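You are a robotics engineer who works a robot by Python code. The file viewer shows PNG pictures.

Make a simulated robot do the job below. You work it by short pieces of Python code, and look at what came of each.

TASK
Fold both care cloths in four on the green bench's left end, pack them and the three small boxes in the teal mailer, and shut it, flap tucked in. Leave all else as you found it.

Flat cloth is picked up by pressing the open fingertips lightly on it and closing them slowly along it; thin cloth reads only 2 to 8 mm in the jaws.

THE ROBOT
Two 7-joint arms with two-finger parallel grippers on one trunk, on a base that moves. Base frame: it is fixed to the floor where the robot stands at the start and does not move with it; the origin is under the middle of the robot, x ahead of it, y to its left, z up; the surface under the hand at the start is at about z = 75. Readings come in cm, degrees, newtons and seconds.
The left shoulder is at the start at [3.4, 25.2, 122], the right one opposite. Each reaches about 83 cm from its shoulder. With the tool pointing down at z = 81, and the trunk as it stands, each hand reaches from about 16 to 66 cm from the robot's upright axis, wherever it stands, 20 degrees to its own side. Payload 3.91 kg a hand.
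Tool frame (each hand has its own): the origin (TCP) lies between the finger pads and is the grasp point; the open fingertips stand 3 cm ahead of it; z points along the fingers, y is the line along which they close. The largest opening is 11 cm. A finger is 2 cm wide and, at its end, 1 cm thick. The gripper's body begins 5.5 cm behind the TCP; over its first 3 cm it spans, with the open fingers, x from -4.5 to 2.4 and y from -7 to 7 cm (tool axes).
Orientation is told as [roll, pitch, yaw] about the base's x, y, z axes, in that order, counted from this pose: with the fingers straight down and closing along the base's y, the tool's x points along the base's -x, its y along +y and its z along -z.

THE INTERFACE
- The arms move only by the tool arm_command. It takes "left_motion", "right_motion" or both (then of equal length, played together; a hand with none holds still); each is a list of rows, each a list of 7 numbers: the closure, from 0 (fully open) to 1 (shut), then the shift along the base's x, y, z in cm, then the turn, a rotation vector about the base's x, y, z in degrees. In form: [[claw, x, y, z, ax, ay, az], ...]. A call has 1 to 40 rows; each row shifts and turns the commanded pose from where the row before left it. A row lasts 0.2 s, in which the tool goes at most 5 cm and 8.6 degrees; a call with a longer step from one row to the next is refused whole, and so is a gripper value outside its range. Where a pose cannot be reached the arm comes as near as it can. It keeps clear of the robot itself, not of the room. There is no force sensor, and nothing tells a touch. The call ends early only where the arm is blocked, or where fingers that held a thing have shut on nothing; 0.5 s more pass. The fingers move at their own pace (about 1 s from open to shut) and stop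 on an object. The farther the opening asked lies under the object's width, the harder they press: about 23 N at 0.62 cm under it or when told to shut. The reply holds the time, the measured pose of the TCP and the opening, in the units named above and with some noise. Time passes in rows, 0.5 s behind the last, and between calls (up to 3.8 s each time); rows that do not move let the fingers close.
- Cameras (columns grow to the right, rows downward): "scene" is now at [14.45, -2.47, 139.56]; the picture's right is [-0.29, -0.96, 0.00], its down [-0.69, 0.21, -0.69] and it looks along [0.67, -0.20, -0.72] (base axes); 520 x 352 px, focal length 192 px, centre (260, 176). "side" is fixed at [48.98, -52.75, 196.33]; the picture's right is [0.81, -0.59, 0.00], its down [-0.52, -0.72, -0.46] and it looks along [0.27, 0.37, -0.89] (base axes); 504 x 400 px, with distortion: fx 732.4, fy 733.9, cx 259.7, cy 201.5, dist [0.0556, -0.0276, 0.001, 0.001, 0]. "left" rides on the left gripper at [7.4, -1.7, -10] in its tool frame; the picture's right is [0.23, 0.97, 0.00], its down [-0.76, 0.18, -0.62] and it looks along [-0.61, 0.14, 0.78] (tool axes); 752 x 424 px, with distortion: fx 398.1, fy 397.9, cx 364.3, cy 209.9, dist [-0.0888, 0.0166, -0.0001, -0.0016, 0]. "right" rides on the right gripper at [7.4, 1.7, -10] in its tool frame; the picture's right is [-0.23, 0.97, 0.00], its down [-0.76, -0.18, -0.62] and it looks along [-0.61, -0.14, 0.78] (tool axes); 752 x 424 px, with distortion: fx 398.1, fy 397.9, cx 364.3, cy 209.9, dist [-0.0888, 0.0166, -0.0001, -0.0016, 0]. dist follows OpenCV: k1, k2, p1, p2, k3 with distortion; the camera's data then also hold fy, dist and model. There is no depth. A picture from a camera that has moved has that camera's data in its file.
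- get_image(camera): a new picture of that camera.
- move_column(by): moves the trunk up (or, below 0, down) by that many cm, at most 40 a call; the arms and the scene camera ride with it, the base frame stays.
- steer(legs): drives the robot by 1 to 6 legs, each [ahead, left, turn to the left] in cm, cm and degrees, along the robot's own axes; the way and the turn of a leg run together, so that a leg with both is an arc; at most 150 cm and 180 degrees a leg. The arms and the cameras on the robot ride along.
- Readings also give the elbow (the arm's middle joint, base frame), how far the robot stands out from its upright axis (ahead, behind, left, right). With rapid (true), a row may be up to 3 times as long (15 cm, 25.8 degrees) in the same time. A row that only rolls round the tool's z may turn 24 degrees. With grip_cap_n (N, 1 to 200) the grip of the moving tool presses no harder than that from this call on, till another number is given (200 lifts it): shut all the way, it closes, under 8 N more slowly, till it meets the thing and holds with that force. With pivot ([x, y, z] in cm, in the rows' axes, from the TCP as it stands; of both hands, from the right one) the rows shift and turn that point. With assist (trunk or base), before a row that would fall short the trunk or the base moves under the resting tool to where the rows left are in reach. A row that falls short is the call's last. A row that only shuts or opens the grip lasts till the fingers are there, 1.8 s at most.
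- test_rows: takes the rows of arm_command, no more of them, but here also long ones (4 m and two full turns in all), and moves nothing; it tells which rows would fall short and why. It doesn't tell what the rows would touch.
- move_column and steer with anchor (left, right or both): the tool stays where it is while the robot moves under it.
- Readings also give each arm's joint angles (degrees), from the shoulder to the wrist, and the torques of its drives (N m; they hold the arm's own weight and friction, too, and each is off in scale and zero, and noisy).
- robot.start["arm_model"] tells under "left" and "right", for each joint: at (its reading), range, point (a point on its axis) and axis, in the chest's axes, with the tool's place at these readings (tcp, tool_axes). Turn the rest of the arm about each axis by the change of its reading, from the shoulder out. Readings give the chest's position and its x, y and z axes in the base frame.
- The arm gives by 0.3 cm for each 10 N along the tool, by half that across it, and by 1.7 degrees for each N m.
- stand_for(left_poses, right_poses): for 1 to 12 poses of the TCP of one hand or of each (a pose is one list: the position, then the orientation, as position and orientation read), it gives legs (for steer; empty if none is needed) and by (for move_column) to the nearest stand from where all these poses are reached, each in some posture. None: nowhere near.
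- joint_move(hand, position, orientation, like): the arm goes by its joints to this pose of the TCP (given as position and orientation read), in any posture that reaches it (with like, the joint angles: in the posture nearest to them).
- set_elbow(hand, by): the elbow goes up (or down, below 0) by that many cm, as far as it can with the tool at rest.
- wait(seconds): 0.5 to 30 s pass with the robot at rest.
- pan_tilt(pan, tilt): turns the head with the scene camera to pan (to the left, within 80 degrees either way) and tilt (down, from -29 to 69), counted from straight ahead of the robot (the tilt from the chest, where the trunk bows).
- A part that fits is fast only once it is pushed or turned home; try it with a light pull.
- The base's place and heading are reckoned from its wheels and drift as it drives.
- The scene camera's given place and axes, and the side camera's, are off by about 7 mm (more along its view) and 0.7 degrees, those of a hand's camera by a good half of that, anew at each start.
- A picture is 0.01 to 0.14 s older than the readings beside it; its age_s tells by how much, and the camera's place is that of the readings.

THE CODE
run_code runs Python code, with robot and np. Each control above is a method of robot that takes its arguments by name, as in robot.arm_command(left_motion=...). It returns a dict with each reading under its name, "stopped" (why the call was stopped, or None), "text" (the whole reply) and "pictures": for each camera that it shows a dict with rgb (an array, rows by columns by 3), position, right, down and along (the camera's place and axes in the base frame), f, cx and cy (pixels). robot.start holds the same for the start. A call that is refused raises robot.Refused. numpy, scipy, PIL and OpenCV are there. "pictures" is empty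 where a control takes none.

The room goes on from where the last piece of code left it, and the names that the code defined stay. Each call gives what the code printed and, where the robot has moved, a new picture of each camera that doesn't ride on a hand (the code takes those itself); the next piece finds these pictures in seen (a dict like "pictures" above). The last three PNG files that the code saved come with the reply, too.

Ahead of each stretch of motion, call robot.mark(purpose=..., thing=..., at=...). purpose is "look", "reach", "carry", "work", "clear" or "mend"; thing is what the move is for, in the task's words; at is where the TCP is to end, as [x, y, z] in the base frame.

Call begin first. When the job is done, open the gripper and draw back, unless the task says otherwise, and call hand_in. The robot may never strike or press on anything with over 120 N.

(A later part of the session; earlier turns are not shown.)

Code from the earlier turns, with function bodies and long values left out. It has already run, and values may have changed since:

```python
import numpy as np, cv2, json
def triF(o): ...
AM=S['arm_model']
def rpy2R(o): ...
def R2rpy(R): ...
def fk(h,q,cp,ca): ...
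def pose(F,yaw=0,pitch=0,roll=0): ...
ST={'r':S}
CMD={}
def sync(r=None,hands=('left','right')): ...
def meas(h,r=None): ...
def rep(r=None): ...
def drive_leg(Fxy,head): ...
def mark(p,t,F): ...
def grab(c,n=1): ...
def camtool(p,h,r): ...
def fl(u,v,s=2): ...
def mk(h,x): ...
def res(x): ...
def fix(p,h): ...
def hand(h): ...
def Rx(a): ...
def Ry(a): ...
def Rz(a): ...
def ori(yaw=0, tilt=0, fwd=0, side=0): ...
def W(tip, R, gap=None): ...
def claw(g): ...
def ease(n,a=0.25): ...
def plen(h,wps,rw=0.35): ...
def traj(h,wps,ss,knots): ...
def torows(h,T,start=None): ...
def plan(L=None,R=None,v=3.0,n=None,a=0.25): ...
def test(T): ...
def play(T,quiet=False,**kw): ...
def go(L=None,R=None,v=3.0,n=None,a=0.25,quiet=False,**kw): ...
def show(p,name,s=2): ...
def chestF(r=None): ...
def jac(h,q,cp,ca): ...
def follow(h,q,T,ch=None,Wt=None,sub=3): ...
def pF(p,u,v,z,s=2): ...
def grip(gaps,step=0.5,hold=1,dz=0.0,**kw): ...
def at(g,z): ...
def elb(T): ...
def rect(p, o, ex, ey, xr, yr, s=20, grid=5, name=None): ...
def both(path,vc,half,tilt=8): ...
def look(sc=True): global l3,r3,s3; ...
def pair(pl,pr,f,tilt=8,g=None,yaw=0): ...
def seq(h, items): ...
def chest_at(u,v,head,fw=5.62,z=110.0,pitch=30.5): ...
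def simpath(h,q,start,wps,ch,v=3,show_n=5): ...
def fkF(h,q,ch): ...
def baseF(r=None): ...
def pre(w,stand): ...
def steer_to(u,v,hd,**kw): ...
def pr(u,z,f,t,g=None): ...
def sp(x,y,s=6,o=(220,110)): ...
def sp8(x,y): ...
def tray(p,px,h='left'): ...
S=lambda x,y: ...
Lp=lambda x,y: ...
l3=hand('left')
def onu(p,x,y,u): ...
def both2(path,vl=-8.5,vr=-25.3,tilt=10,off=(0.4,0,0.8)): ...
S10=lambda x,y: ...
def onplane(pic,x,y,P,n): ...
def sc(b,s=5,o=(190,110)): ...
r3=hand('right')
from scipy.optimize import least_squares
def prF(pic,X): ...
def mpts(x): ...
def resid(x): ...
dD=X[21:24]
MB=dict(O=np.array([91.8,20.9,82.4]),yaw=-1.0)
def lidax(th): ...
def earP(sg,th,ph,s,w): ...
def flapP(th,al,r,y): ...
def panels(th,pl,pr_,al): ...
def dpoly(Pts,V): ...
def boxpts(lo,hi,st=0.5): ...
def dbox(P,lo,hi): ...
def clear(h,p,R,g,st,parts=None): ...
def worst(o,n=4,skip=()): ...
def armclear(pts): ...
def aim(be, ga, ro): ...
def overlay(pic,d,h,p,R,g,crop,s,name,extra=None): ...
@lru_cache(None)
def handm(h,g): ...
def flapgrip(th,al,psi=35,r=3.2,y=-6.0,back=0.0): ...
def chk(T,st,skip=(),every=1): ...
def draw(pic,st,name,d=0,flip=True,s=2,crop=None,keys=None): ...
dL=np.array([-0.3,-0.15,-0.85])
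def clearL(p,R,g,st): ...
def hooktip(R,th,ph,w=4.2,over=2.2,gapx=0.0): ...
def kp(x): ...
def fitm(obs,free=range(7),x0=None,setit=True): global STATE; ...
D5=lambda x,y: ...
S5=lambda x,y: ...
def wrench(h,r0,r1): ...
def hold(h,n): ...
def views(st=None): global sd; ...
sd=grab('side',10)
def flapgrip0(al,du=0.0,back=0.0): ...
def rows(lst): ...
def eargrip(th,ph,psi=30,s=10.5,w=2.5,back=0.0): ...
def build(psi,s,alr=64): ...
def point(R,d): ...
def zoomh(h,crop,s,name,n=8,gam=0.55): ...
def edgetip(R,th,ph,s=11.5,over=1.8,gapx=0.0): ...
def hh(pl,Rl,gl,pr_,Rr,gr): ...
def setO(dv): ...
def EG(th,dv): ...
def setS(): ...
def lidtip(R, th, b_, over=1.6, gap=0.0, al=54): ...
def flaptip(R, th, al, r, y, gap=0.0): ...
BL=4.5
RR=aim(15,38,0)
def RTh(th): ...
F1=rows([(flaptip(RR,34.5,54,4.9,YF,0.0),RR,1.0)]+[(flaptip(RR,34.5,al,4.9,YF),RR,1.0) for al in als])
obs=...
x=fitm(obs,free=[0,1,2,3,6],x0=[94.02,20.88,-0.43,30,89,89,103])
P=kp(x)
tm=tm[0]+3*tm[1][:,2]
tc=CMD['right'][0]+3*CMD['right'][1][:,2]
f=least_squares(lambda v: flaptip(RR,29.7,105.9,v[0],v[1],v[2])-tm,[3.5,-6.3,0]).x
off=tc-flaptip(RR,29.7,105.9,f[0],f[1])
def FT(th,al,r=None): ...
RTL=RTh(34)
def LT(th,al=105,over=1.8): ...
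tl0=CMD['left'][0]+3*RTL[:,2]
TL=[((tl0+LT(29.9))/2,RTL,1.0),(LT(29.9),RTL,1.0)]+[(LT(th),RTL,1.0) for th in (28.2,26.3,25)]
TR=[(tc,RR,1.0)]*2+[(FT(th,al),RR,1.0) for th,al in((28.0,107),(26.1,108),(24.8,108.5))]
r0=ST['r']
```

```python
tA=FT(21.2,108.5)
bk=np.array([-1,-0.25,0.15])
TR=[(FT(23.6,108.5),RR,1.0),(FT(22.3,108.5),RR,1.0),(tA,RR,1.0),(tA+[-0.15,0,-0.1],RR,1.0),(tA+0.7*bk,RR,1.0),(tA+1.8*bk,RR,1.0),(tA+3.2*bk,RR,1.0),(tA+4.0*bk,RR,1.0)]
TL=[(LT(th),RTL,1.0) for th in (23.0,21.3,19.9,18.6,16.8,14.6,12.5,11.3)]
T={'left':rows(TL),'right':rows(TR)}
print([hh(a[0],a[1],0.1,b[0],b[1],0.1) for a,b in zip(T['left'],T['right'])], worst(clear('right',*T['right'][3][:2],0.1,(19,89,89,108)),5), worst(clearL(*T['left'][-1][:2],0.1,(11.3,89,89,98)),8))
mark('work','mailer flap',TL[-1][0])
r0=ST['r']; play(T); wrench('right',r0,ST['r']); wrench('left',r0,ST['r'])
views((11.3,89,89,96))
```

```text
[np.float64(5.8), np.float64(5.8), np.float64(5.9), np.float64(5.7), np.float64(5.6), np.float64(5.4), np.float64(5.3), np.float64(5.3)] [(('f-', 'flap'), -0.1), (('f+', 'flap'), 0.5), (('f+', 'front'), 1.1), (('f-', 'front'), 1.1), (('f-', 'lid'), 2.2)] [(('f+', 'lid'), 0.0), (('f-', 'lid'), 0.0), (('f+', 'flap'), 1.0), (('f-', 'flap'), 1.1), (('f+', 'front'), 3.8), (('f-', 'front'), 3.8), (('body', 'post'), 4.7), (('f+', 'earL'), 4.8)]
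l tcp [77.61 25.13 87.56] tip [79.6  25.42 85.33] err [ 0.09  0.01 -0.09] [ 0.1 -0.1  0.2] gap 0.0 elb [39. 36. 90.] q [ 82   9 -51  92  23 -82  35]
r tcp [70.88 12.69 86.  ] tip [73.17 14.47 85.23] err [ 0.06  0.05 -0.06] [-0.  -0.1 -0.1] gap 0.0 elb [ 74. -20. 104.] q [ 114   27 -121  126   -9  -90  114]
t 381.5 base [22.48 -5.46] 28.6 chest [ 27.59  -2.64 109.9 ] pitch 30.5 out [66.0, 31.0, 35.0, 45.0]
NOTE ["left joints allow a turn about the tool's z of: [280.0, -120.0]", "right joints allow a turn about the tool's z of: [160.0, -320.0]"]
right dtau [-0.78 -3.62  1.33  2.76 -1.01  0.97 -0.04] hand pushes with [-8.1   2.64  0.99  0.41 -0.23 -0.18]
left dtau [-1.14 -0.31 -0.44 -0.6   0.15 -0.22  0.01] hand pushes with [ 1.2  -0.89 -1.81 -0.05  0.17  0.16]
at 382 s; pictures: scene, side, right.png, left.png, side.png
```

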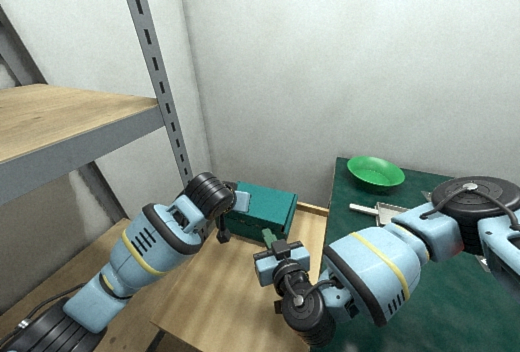

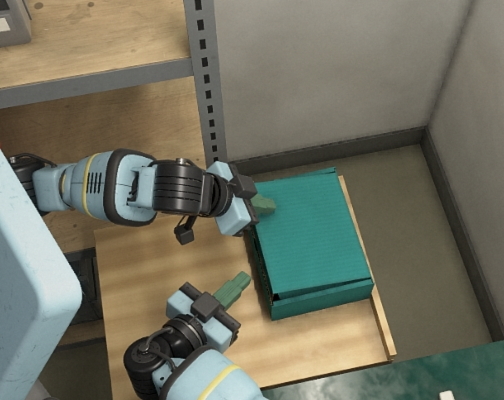

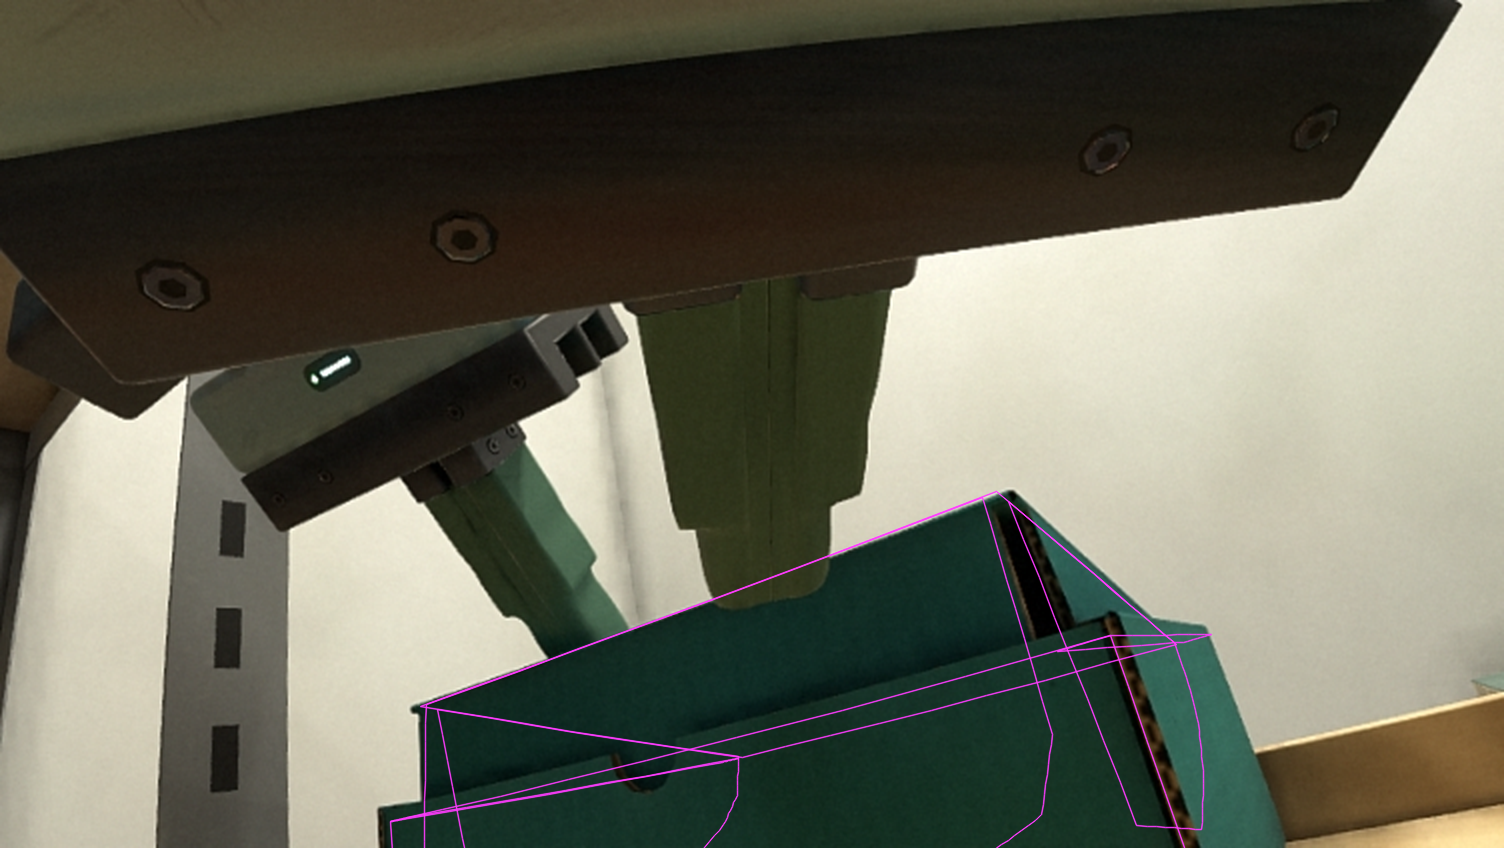

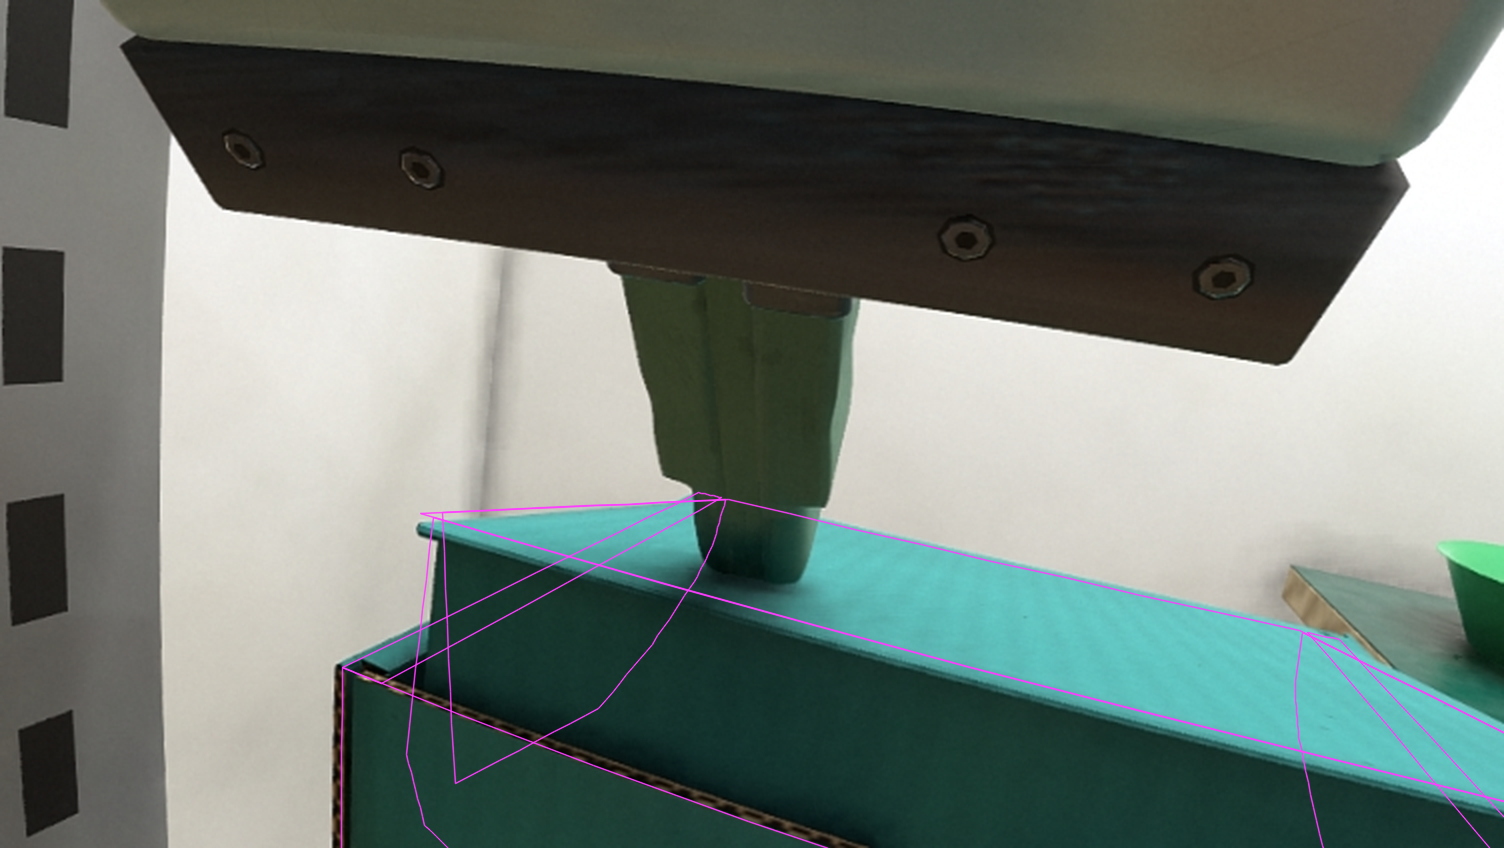

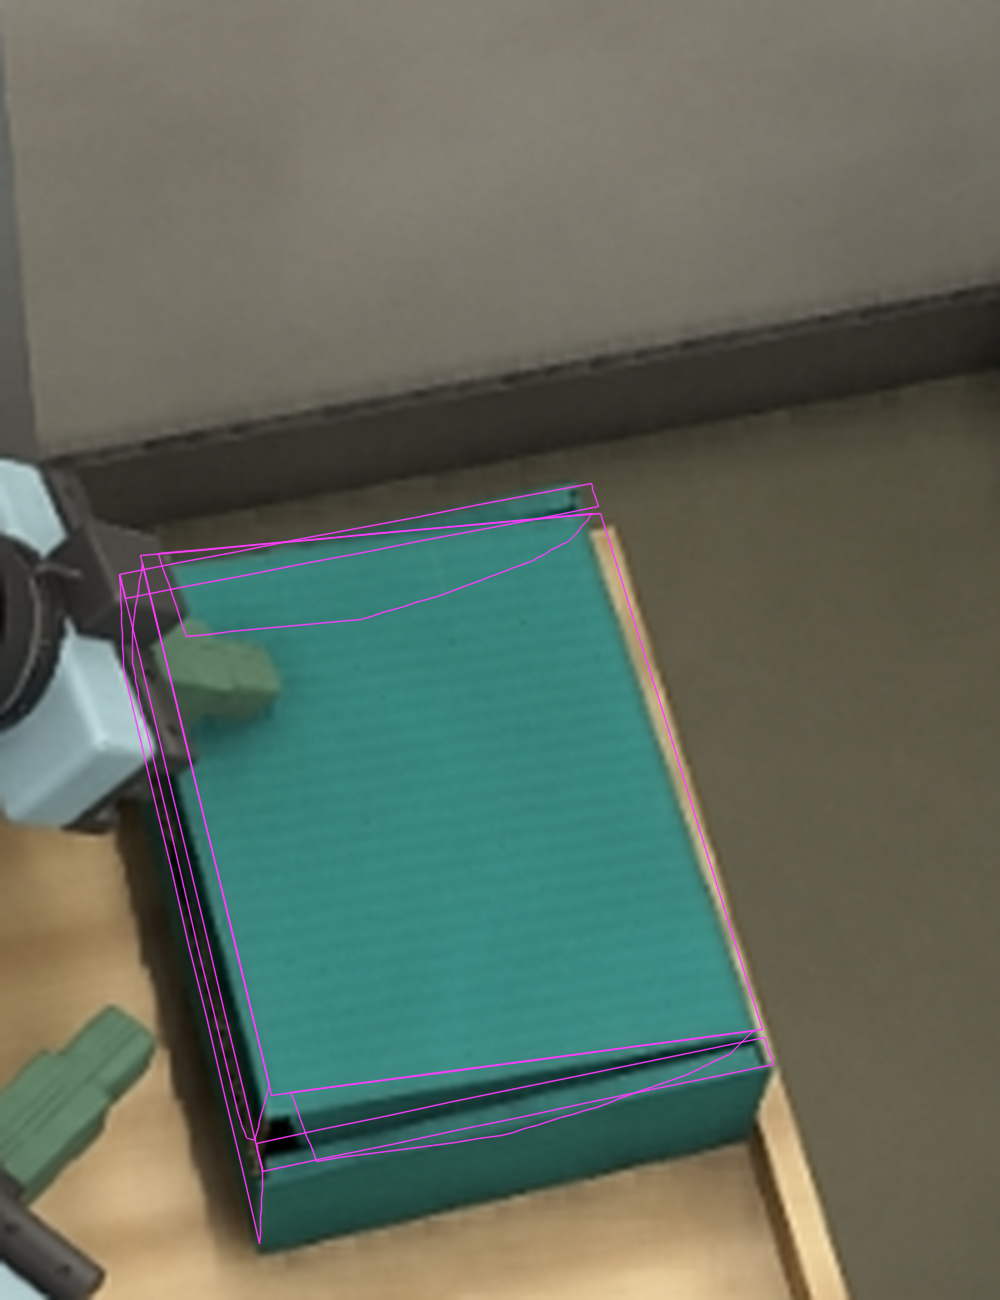

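```python
TL=[(LT(th,92),RTL,1.0) for th in (9.6,7.0,4.4,2.2,0.9,0.2)]
T={'left':rows(TL)}
print(TL[-1][0],hh(*T['left'][-1][:2],0.1,*CMD['right'],0.1), worst(clearL(*T['left'][-1][:2],0.1,(0,89,89,90)),10)[6:])
mark('work','mailer lid',TL[-1][0])
r0=ST['r']; play(T); wrench('left',r0,ST['r'])
views((0,89,89,90))
```

```text
[79.17 25.4  82.41] 4.2 [(('body', 'post'), 4.7), (('f+', 'earL'), 4.8), (('f+', 'wallL'), 5.1), (('f-', 'earL'), 5.9)]
l tcp [77.29 25.1  84.72] tip [79.29 25.39 82.5 ] err [ 0.1  -0.01  0.08] [ 0.1 -0.3  0.3] gap 0.0 elb [38. 36. 88.] q [ 79  10 -52  92  21 -79  35]
r tcp [70.88 12.69 86.  ] tip [73.16 14.48 85.23] err [ 0.05  0.06 -0.06] [-0.  -0.1 -0.1] gap 0.0 elb [ 74. -20. 104.] q [ 114   27 -121  126   -9  -90  114]
t 383.0 base [22.48 -5.46] 28.6 chest [ 27.57  -2.65 109.91] pitch 30.5 out [66.0, 31.0, 35.0, 45.0]
NOTE ["left joints allow a turn about the tool's z of: [280.0, -120.0]"]
left dtau [-2.61  1.24 -1.11  0.02  0.2  -0.19  0.05] hand pushes with [-6.94  0.54 -3.8  -0.08 -1.09 -0.2 ]
at 383 s; pictures: scene, side, right.png, left.png, side.png
```

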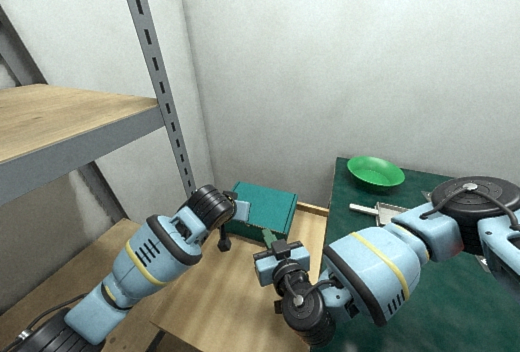

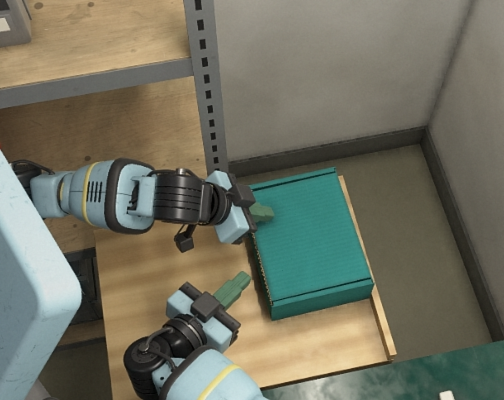

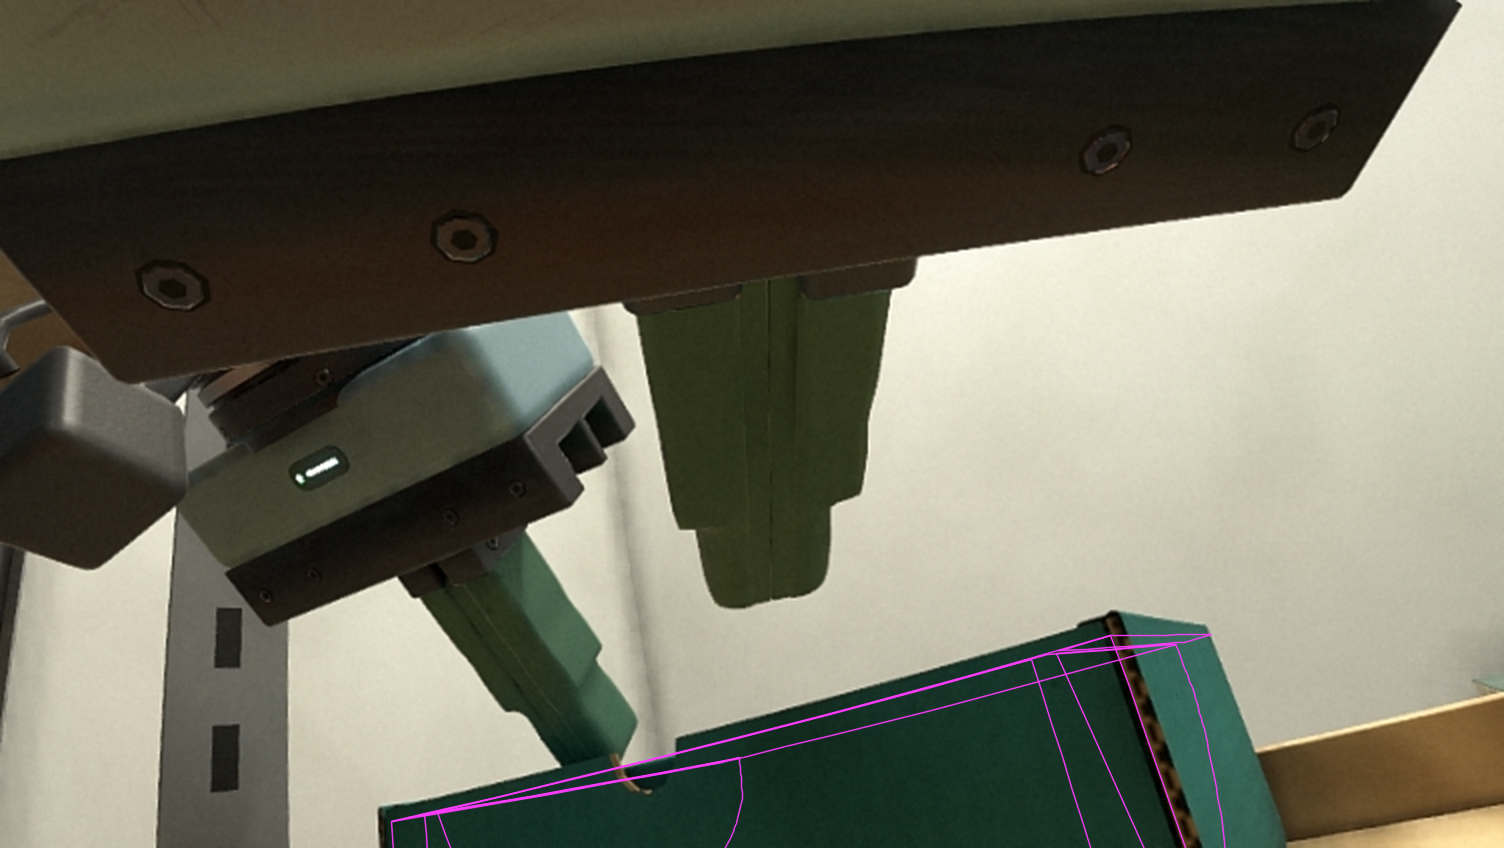

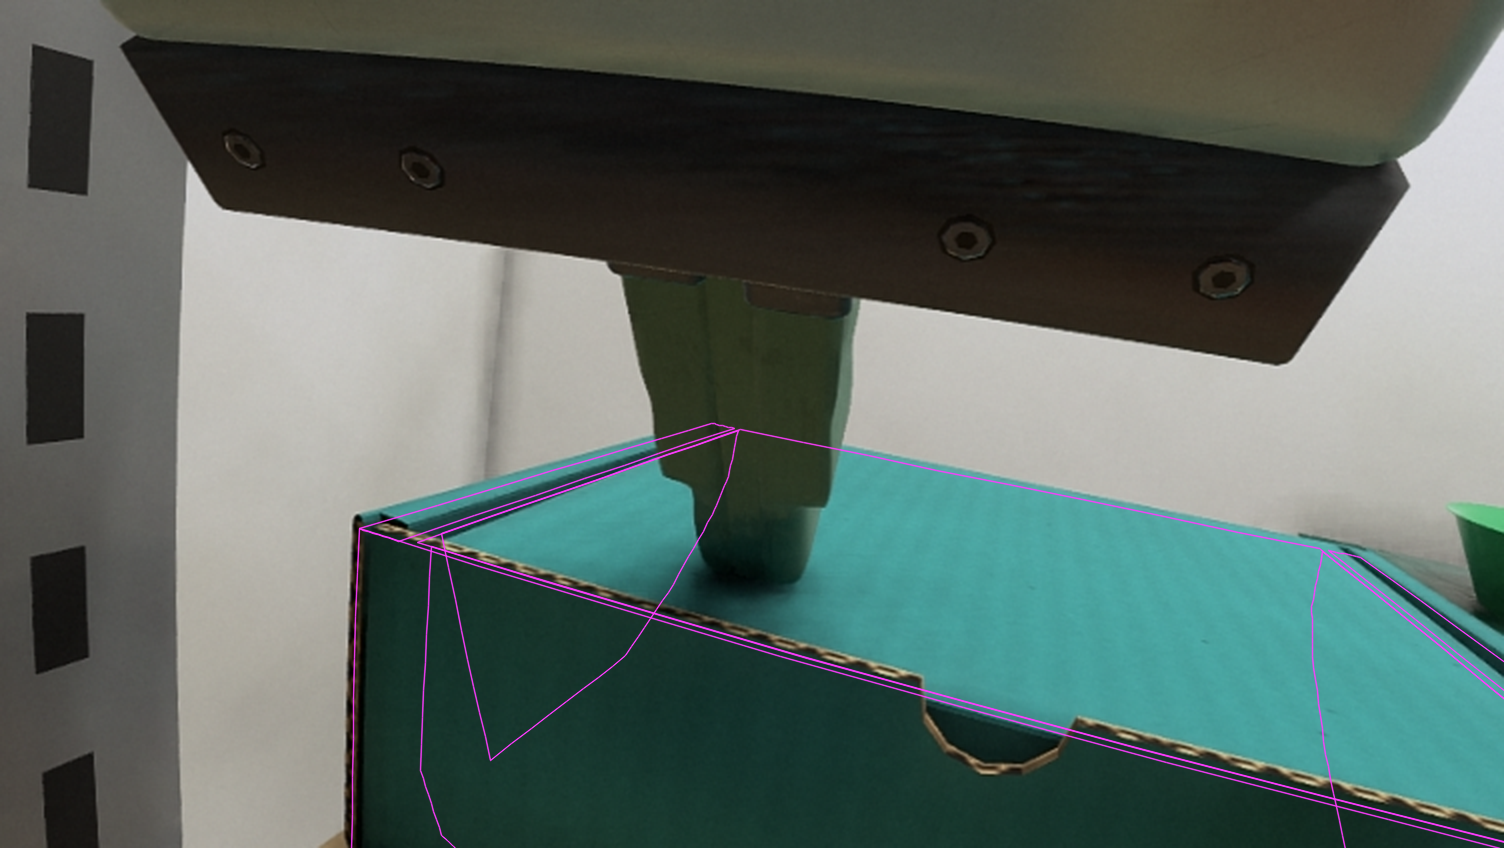

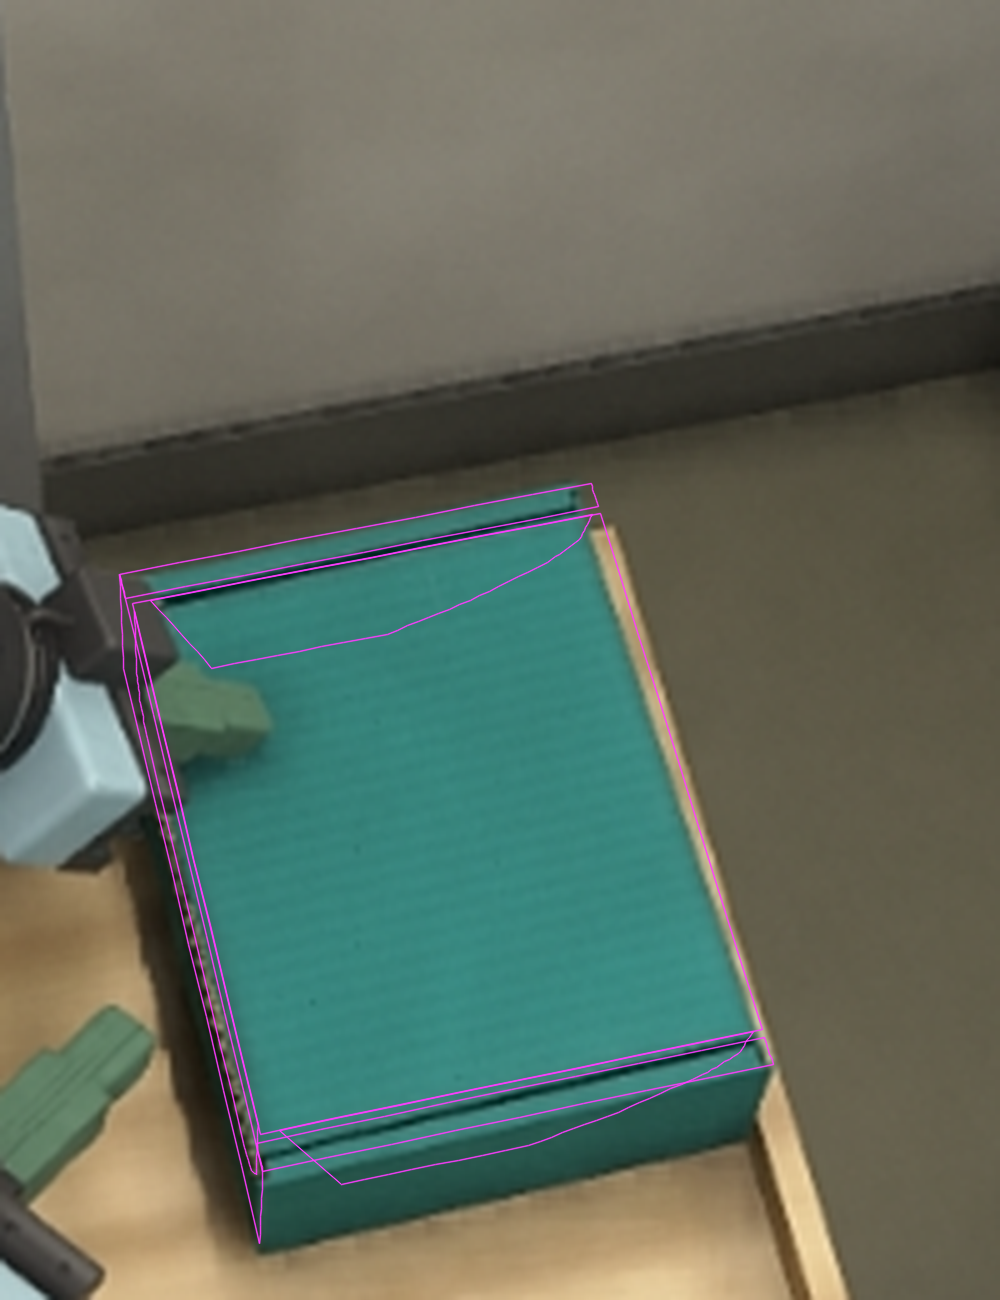

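```python
tl0=CMD['left'][0]+3*RTL[:,2]
TL=[(tl0+np.array(d),RTL,1.0) for d in ([0,0,0.4],[-0.1,0,1.3],[-0.3,-0.1,2.4],[-0.5,-0.2,3.0])]
mark('clear','mailer lid',TL[-1][0])
play({'left':rows(TL)})
views((0,89,89,90))
```

```text
l tcp [76.83 24.96 87.52] tip [78.82 25.24 85.29] err [ 0.14  0.04 -0.12] [ 0.1 -0.1  0.2] gap 0.0 elb [39. 36. 90.] q [ 82  10 -52  94  23 -83  36]
r tcp [70.89 12.7  85.98] tip [73.18 14.48 85.2 ] err [ 0.07  0.07 -0.08] [-0.1 -0.1 -0.1] gap 0.0 elb [ 74. -20. 104.] q [ 114   27 -121  126   -9  -90  114]
t 384.3 base [22.48 -5.46] 28.6 chest [ 27.61  -2.63 109.87] pitch 30.6 out [65.0, 31.0, 36.0, 45.0]
NOTE ["left joints allow a turn about the tool's z of: [280.0, -120.0]"]
at 384 s; pictures: scene, side, right.png, left.png, side.png
```

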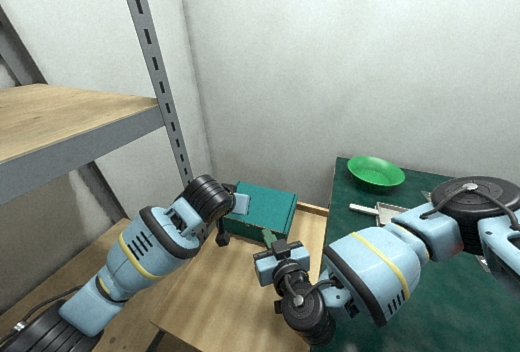

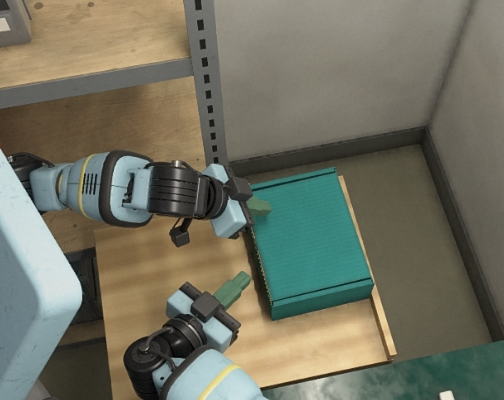

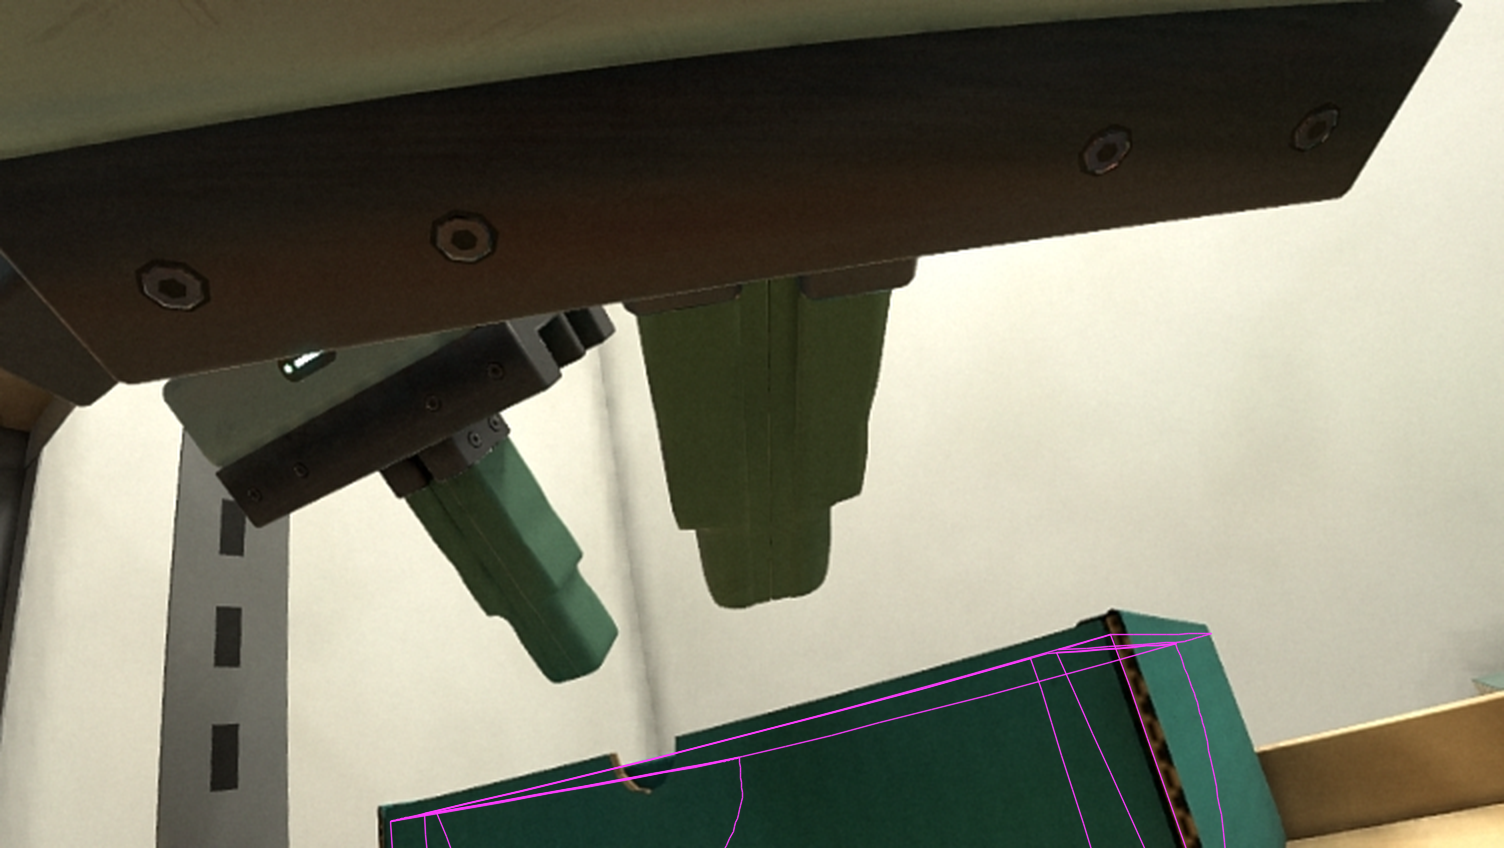

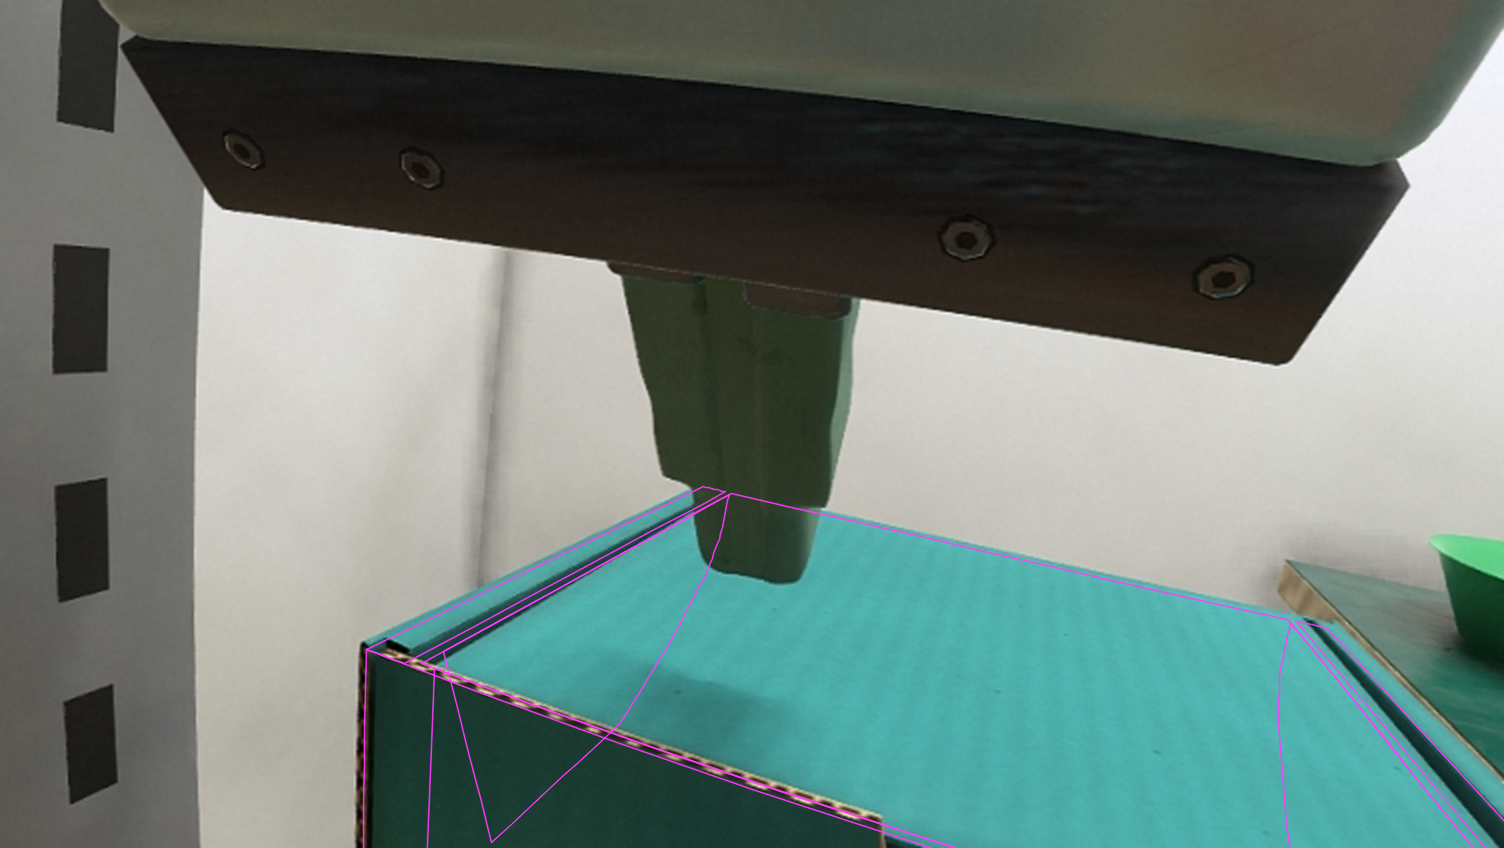

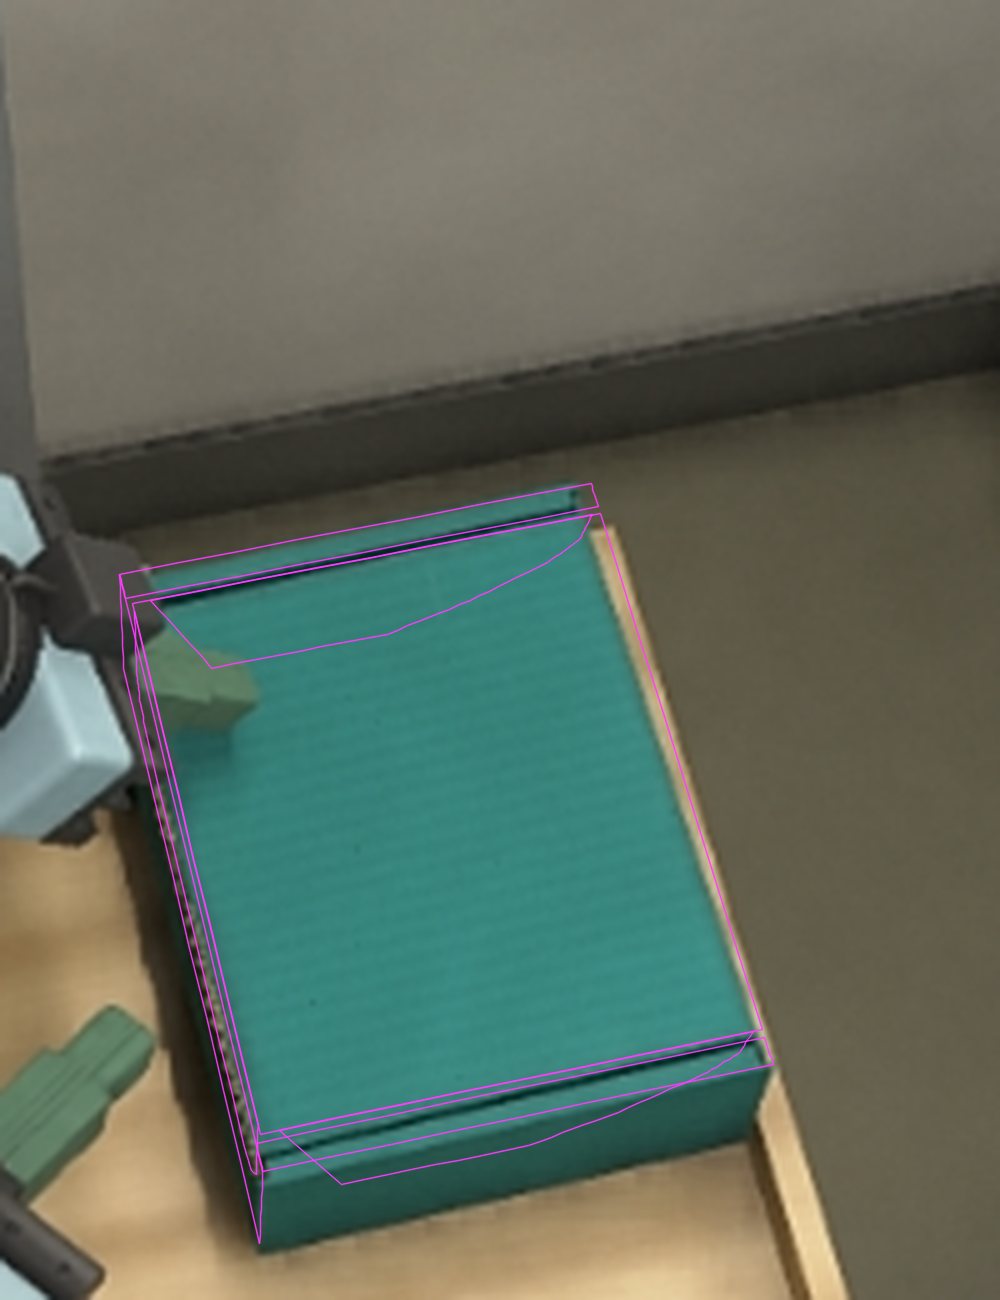

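```python
print(AM['right']['range'])
T=plan(L=[W((74.5,24.0,88.5),aim(46,8,0),2),W((66,23.0,90.5),aim(42,7,0),11)],R=[W((70.5,11.5,86.8),aim(15,36,0),2),W((67.5,7.0,89.0),aim(14,32,0),11)],v=2.2)
n=len(T['left']); print(n)
o=follow('left',ST['r']['left_joint angles'],T['left']); orr=follow('right',ST['r']['right_joint angles'],T['right'])
for i in range(n):
    pl,Rl,cl=T['left'][i]; p,R,c=T['right'][i]; gl=max(.1,(1-cl)*11); g=max(.1,(1-c)*11)
    print(i,round(gl,1),worst(clearL(pl,Rl,gl,(0,89,89,90)),2),worst(clear('right',p,R,g,(0,89,89,90)),2),hh(pl,Rl,round(gl,1),p,R,round(g,1)),armclear(o[i][1]),orr[i][0].round(0))
print(o[-1][1][3],orr[-1][1][3]); test(T)
```

```text
[[-66.0, 170.0], [-23.0, 147.0], [-147.0, 147.0], [2.0, 144.0], [-164.0, 164.0], [-115.0, 115.0], [-172.0, 172.0]]
9
0 0.3 [(('f+', 'lid'), 3.5), (('f-', 'lid'), 3.5)] [(('cam', 'table'), 3.8), (('f-', 'front'), 3.9)] 5.4 (np.float64(8.7), np.float64(7.5)) [ 114.   27. -121.  127.   -9.  -92.  114.]
1 0.8 [(('f-', 'front'), 4.6), (('f-', 'lid'), 4.6)] [(('cam', 'table'), 4.2), (('f-', 'front'), 4.7)] 6.0 (np.float64(9.7), np.float64(7.4)) [ 114.   27. -121.  130.   -9.  -94.  113.]
2 1.6 [(('f-', 'front'), 5.8), (('body', 'post'), 5.9)] [(('cam', 'table'), 4.8), (('f-', 'wallR'), 5.6)] 6.7 (np.float64(11.1), np.float64(7.4)) [ 114.   27. -121.  132.   -9.  -98.  113.]
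3 2.8 [(('body', 'post'), 6.4), (('f-', 'front'), 7.0)] [(('cam', 'table'), 5.3), (('f-', 'front'), 6.4)] 7.5 (np.float64(12.6), np.float64(7.5)) [ 114.   27. -121.  135.   -9. -101.  113.]
4 4.8 [(('body', 'post'), 7.3), (('f+', 'post'), 7.6)] [(('cam', 'table'), 5.7), (('f-', 'front'), 7.3)] 7.7 (np.float64(14.2), np.float64(7.5)) [ 114.   27. -121.  137.   -9. -104.  113.]
5 6.8 [(('f+', 'post'), 7.0), (('body', 'post'), 8.6)] [(('cam', 'table'), 6.1), (('f-', 'front'), 8.5)] 6.6 (np.float64(15.9), np.float64(7.6)) [ 113.   27. -121.  140.  -10. -107.  112.]
6 8.8 [(('f+', 'post'), 6.6), (('body', 'post'), 10.1)] [(('cam', 'table'), 6.5), (('f-', 'front'), 9.7)] 5.4 (np.float64(17.7), np.float64(7.7)) [ 113.   27. -121.  142.  -10. -110.  112.]
7 10.3 [(('f+', 'post'), 6.7), (('body', 'post'), 11.4)] [(('cam', 'table'), 6.9), (('f-', 'front'), 10.8)] 4.6 (np.float64(19.1), np.float64(7.8)) [ 113.   27. -121.  143.  -10. -113.  112.]
8 11.0 [(('f+', 'post'), 6.9), (('body', 'post'), 12.0)] [(('cam', 'table'), 7.0), (('f-', 'front'), 11.3)] 4.2 (np.float64(19.8), np.float64(7.8)) [ 113.   27. -121.  144.  -11. -114.  112.]
[33.25 39.83 87.19] [ 74.02 -20.69 103.12]
test 9 rows: every row is in reach
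at 384 s; pictures: scene, side
```

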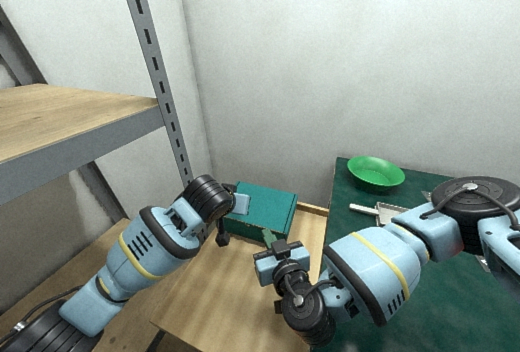

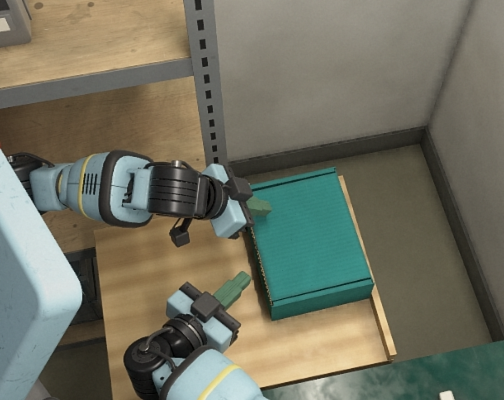

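```python
tlE=(65.5,23.5,91.0); trE=(71.5,7.5,94.0)
T=plan(L=[W((74.5,24.2,88.5),aim(46,8,0),2),W(tlE,aim(42,7,0),11)],R=[W((71.8,11.8,88.5),aim(22,40,0),2),W(trE,aim(36,43,0),11)],v=2.4)
n=len(T['left'])
o=follow('left',ST['r']['left_joint angles'],T['left']); orr=follow('right',ST['r']['right_joint angles'],T['right'])
m=[]
for i in range(n):
    pl,Rl,cl=T['left'][i]; p,R,c=T['right'][i]; gl=max(.1,(1-cl)*11); g=max(.1,(1-c)*11)
    m.append((worst(clearL(pl,Rl,gl,(0,89,89,90)),1)[0][1],worst(clear('right',p,R,g,(0,89,89,90)),1)[0][1],hh(pl,Rl,round(gl,1),p,R,round(g,1)),min(armclear(o[i][1]))))
m=np.array(m).min(0); qe=orr[-1][0]; print(n,m,qe.round(0),orr[-1][1][3].round(0))
if m.min()>3 and qe[3]<142 and qe[5]>-110:
    mark('clear','teal mailer',np.array(tlE)-3*aim(42,7,0)[:,2])
    T={h:T[h]+[T[h][-1]] for h in T}
    play(T,grip_cap_n=200)
    views((0,89,89,90))
```

```text
8 [3.7 4.  4.6 7.2] [ 136.   45. -110.  143.   33.  -76.   98.] [ 74. -30. 115.]
at 384 s; pictures: none, as the robot has not moved
```

```python
tlE=(65.0,24.0,91.0); trE=(73.0,8.8,94.5)
T=plan(L=[W((74.5,24.4,88.5),aim(46,8,0),2),W(tlE,aim(42,7,0),11)],R=[W((72.3,12.2,88.7),aim(22,39,0),2),W(trE,aim(35,40,0),11)],v=2.4)
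n=len(T['left'])
o=follow('left',ST['r']['left_joint angles'],T['left']); orr=follow('right',ST['r']['right_joint angles'],T['right'])
m=[]
for i in range(n):
    pl,Rl,cl=T['left'][i]; p,R,c=T['right'][i]; gl=max(.1,(1-cl)*11); g=max(.1,(1-c)*11)
    m.append((worst(clearL(pl,Rl,gl,(0,89,89,90)),1)[0][1],worst(clear('right',p,R,g,(0,89,89,90)),1)[0][1],hh(pl,Rl,round(gl,1),p,R,round(g,1)),min(armclear(o[i][1]))))
print(m[-1]); m=np.array(m).min(0); qe=orr[-1][0]; print(n,m,qe.round(0),orr[-1][1][3].round(0))
if m.min()>3 and qe[3]<142 and qe[5]>-110:
    mark('clear','teal mailer',np.array(tlE)-3*aim(42,7,0)[:,2])
    T={h:T[h]+[T[h][-1]] for h in T}
    play(T,grip_cap_n=200)
    views((0,89,89,90))
```

```text
(7.0, 12.5, np.float64(4.8), np.float64(6.9))
8 [3.7 4.  4.8 6.9] [ 134.   42. -108.  140.   33.  -78.   98.] [ 74. -29. 114.]
l tcp [62.89 23.78 92.94] tip [65.1  24.04 90.92] err [ 0.11  0.05 -0.07] [-0.2  0.2 -0. ] gap 10.96 elb [32. 40. 87.] q [ 74  22 -48 131  23 -99  43]
r tcp [71.11  7.26 96.13] tip [73.    8.85 94.42] err [-0.    0.04 -0.09] [0.3 0.  0. ] gap 10.96 elb [ 74. -29. 114.] q [ 134   42 -108  140   33  -78   99]
t 386.6 base [22.48 -5.46] 28.6 chest [ 27.6   -2.62 109.84] pitch 30.6 out [55.0, 31.0, 43.0, 53.0]
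NOTE ["left joints allow a turn about the tool's z of: [310.0, -120.0]", "right joints allow a turn about the tool's z of: [170.0, -310.0]"]
at 387 s; pictures: scene, side, right.png, left.png, side.png
```

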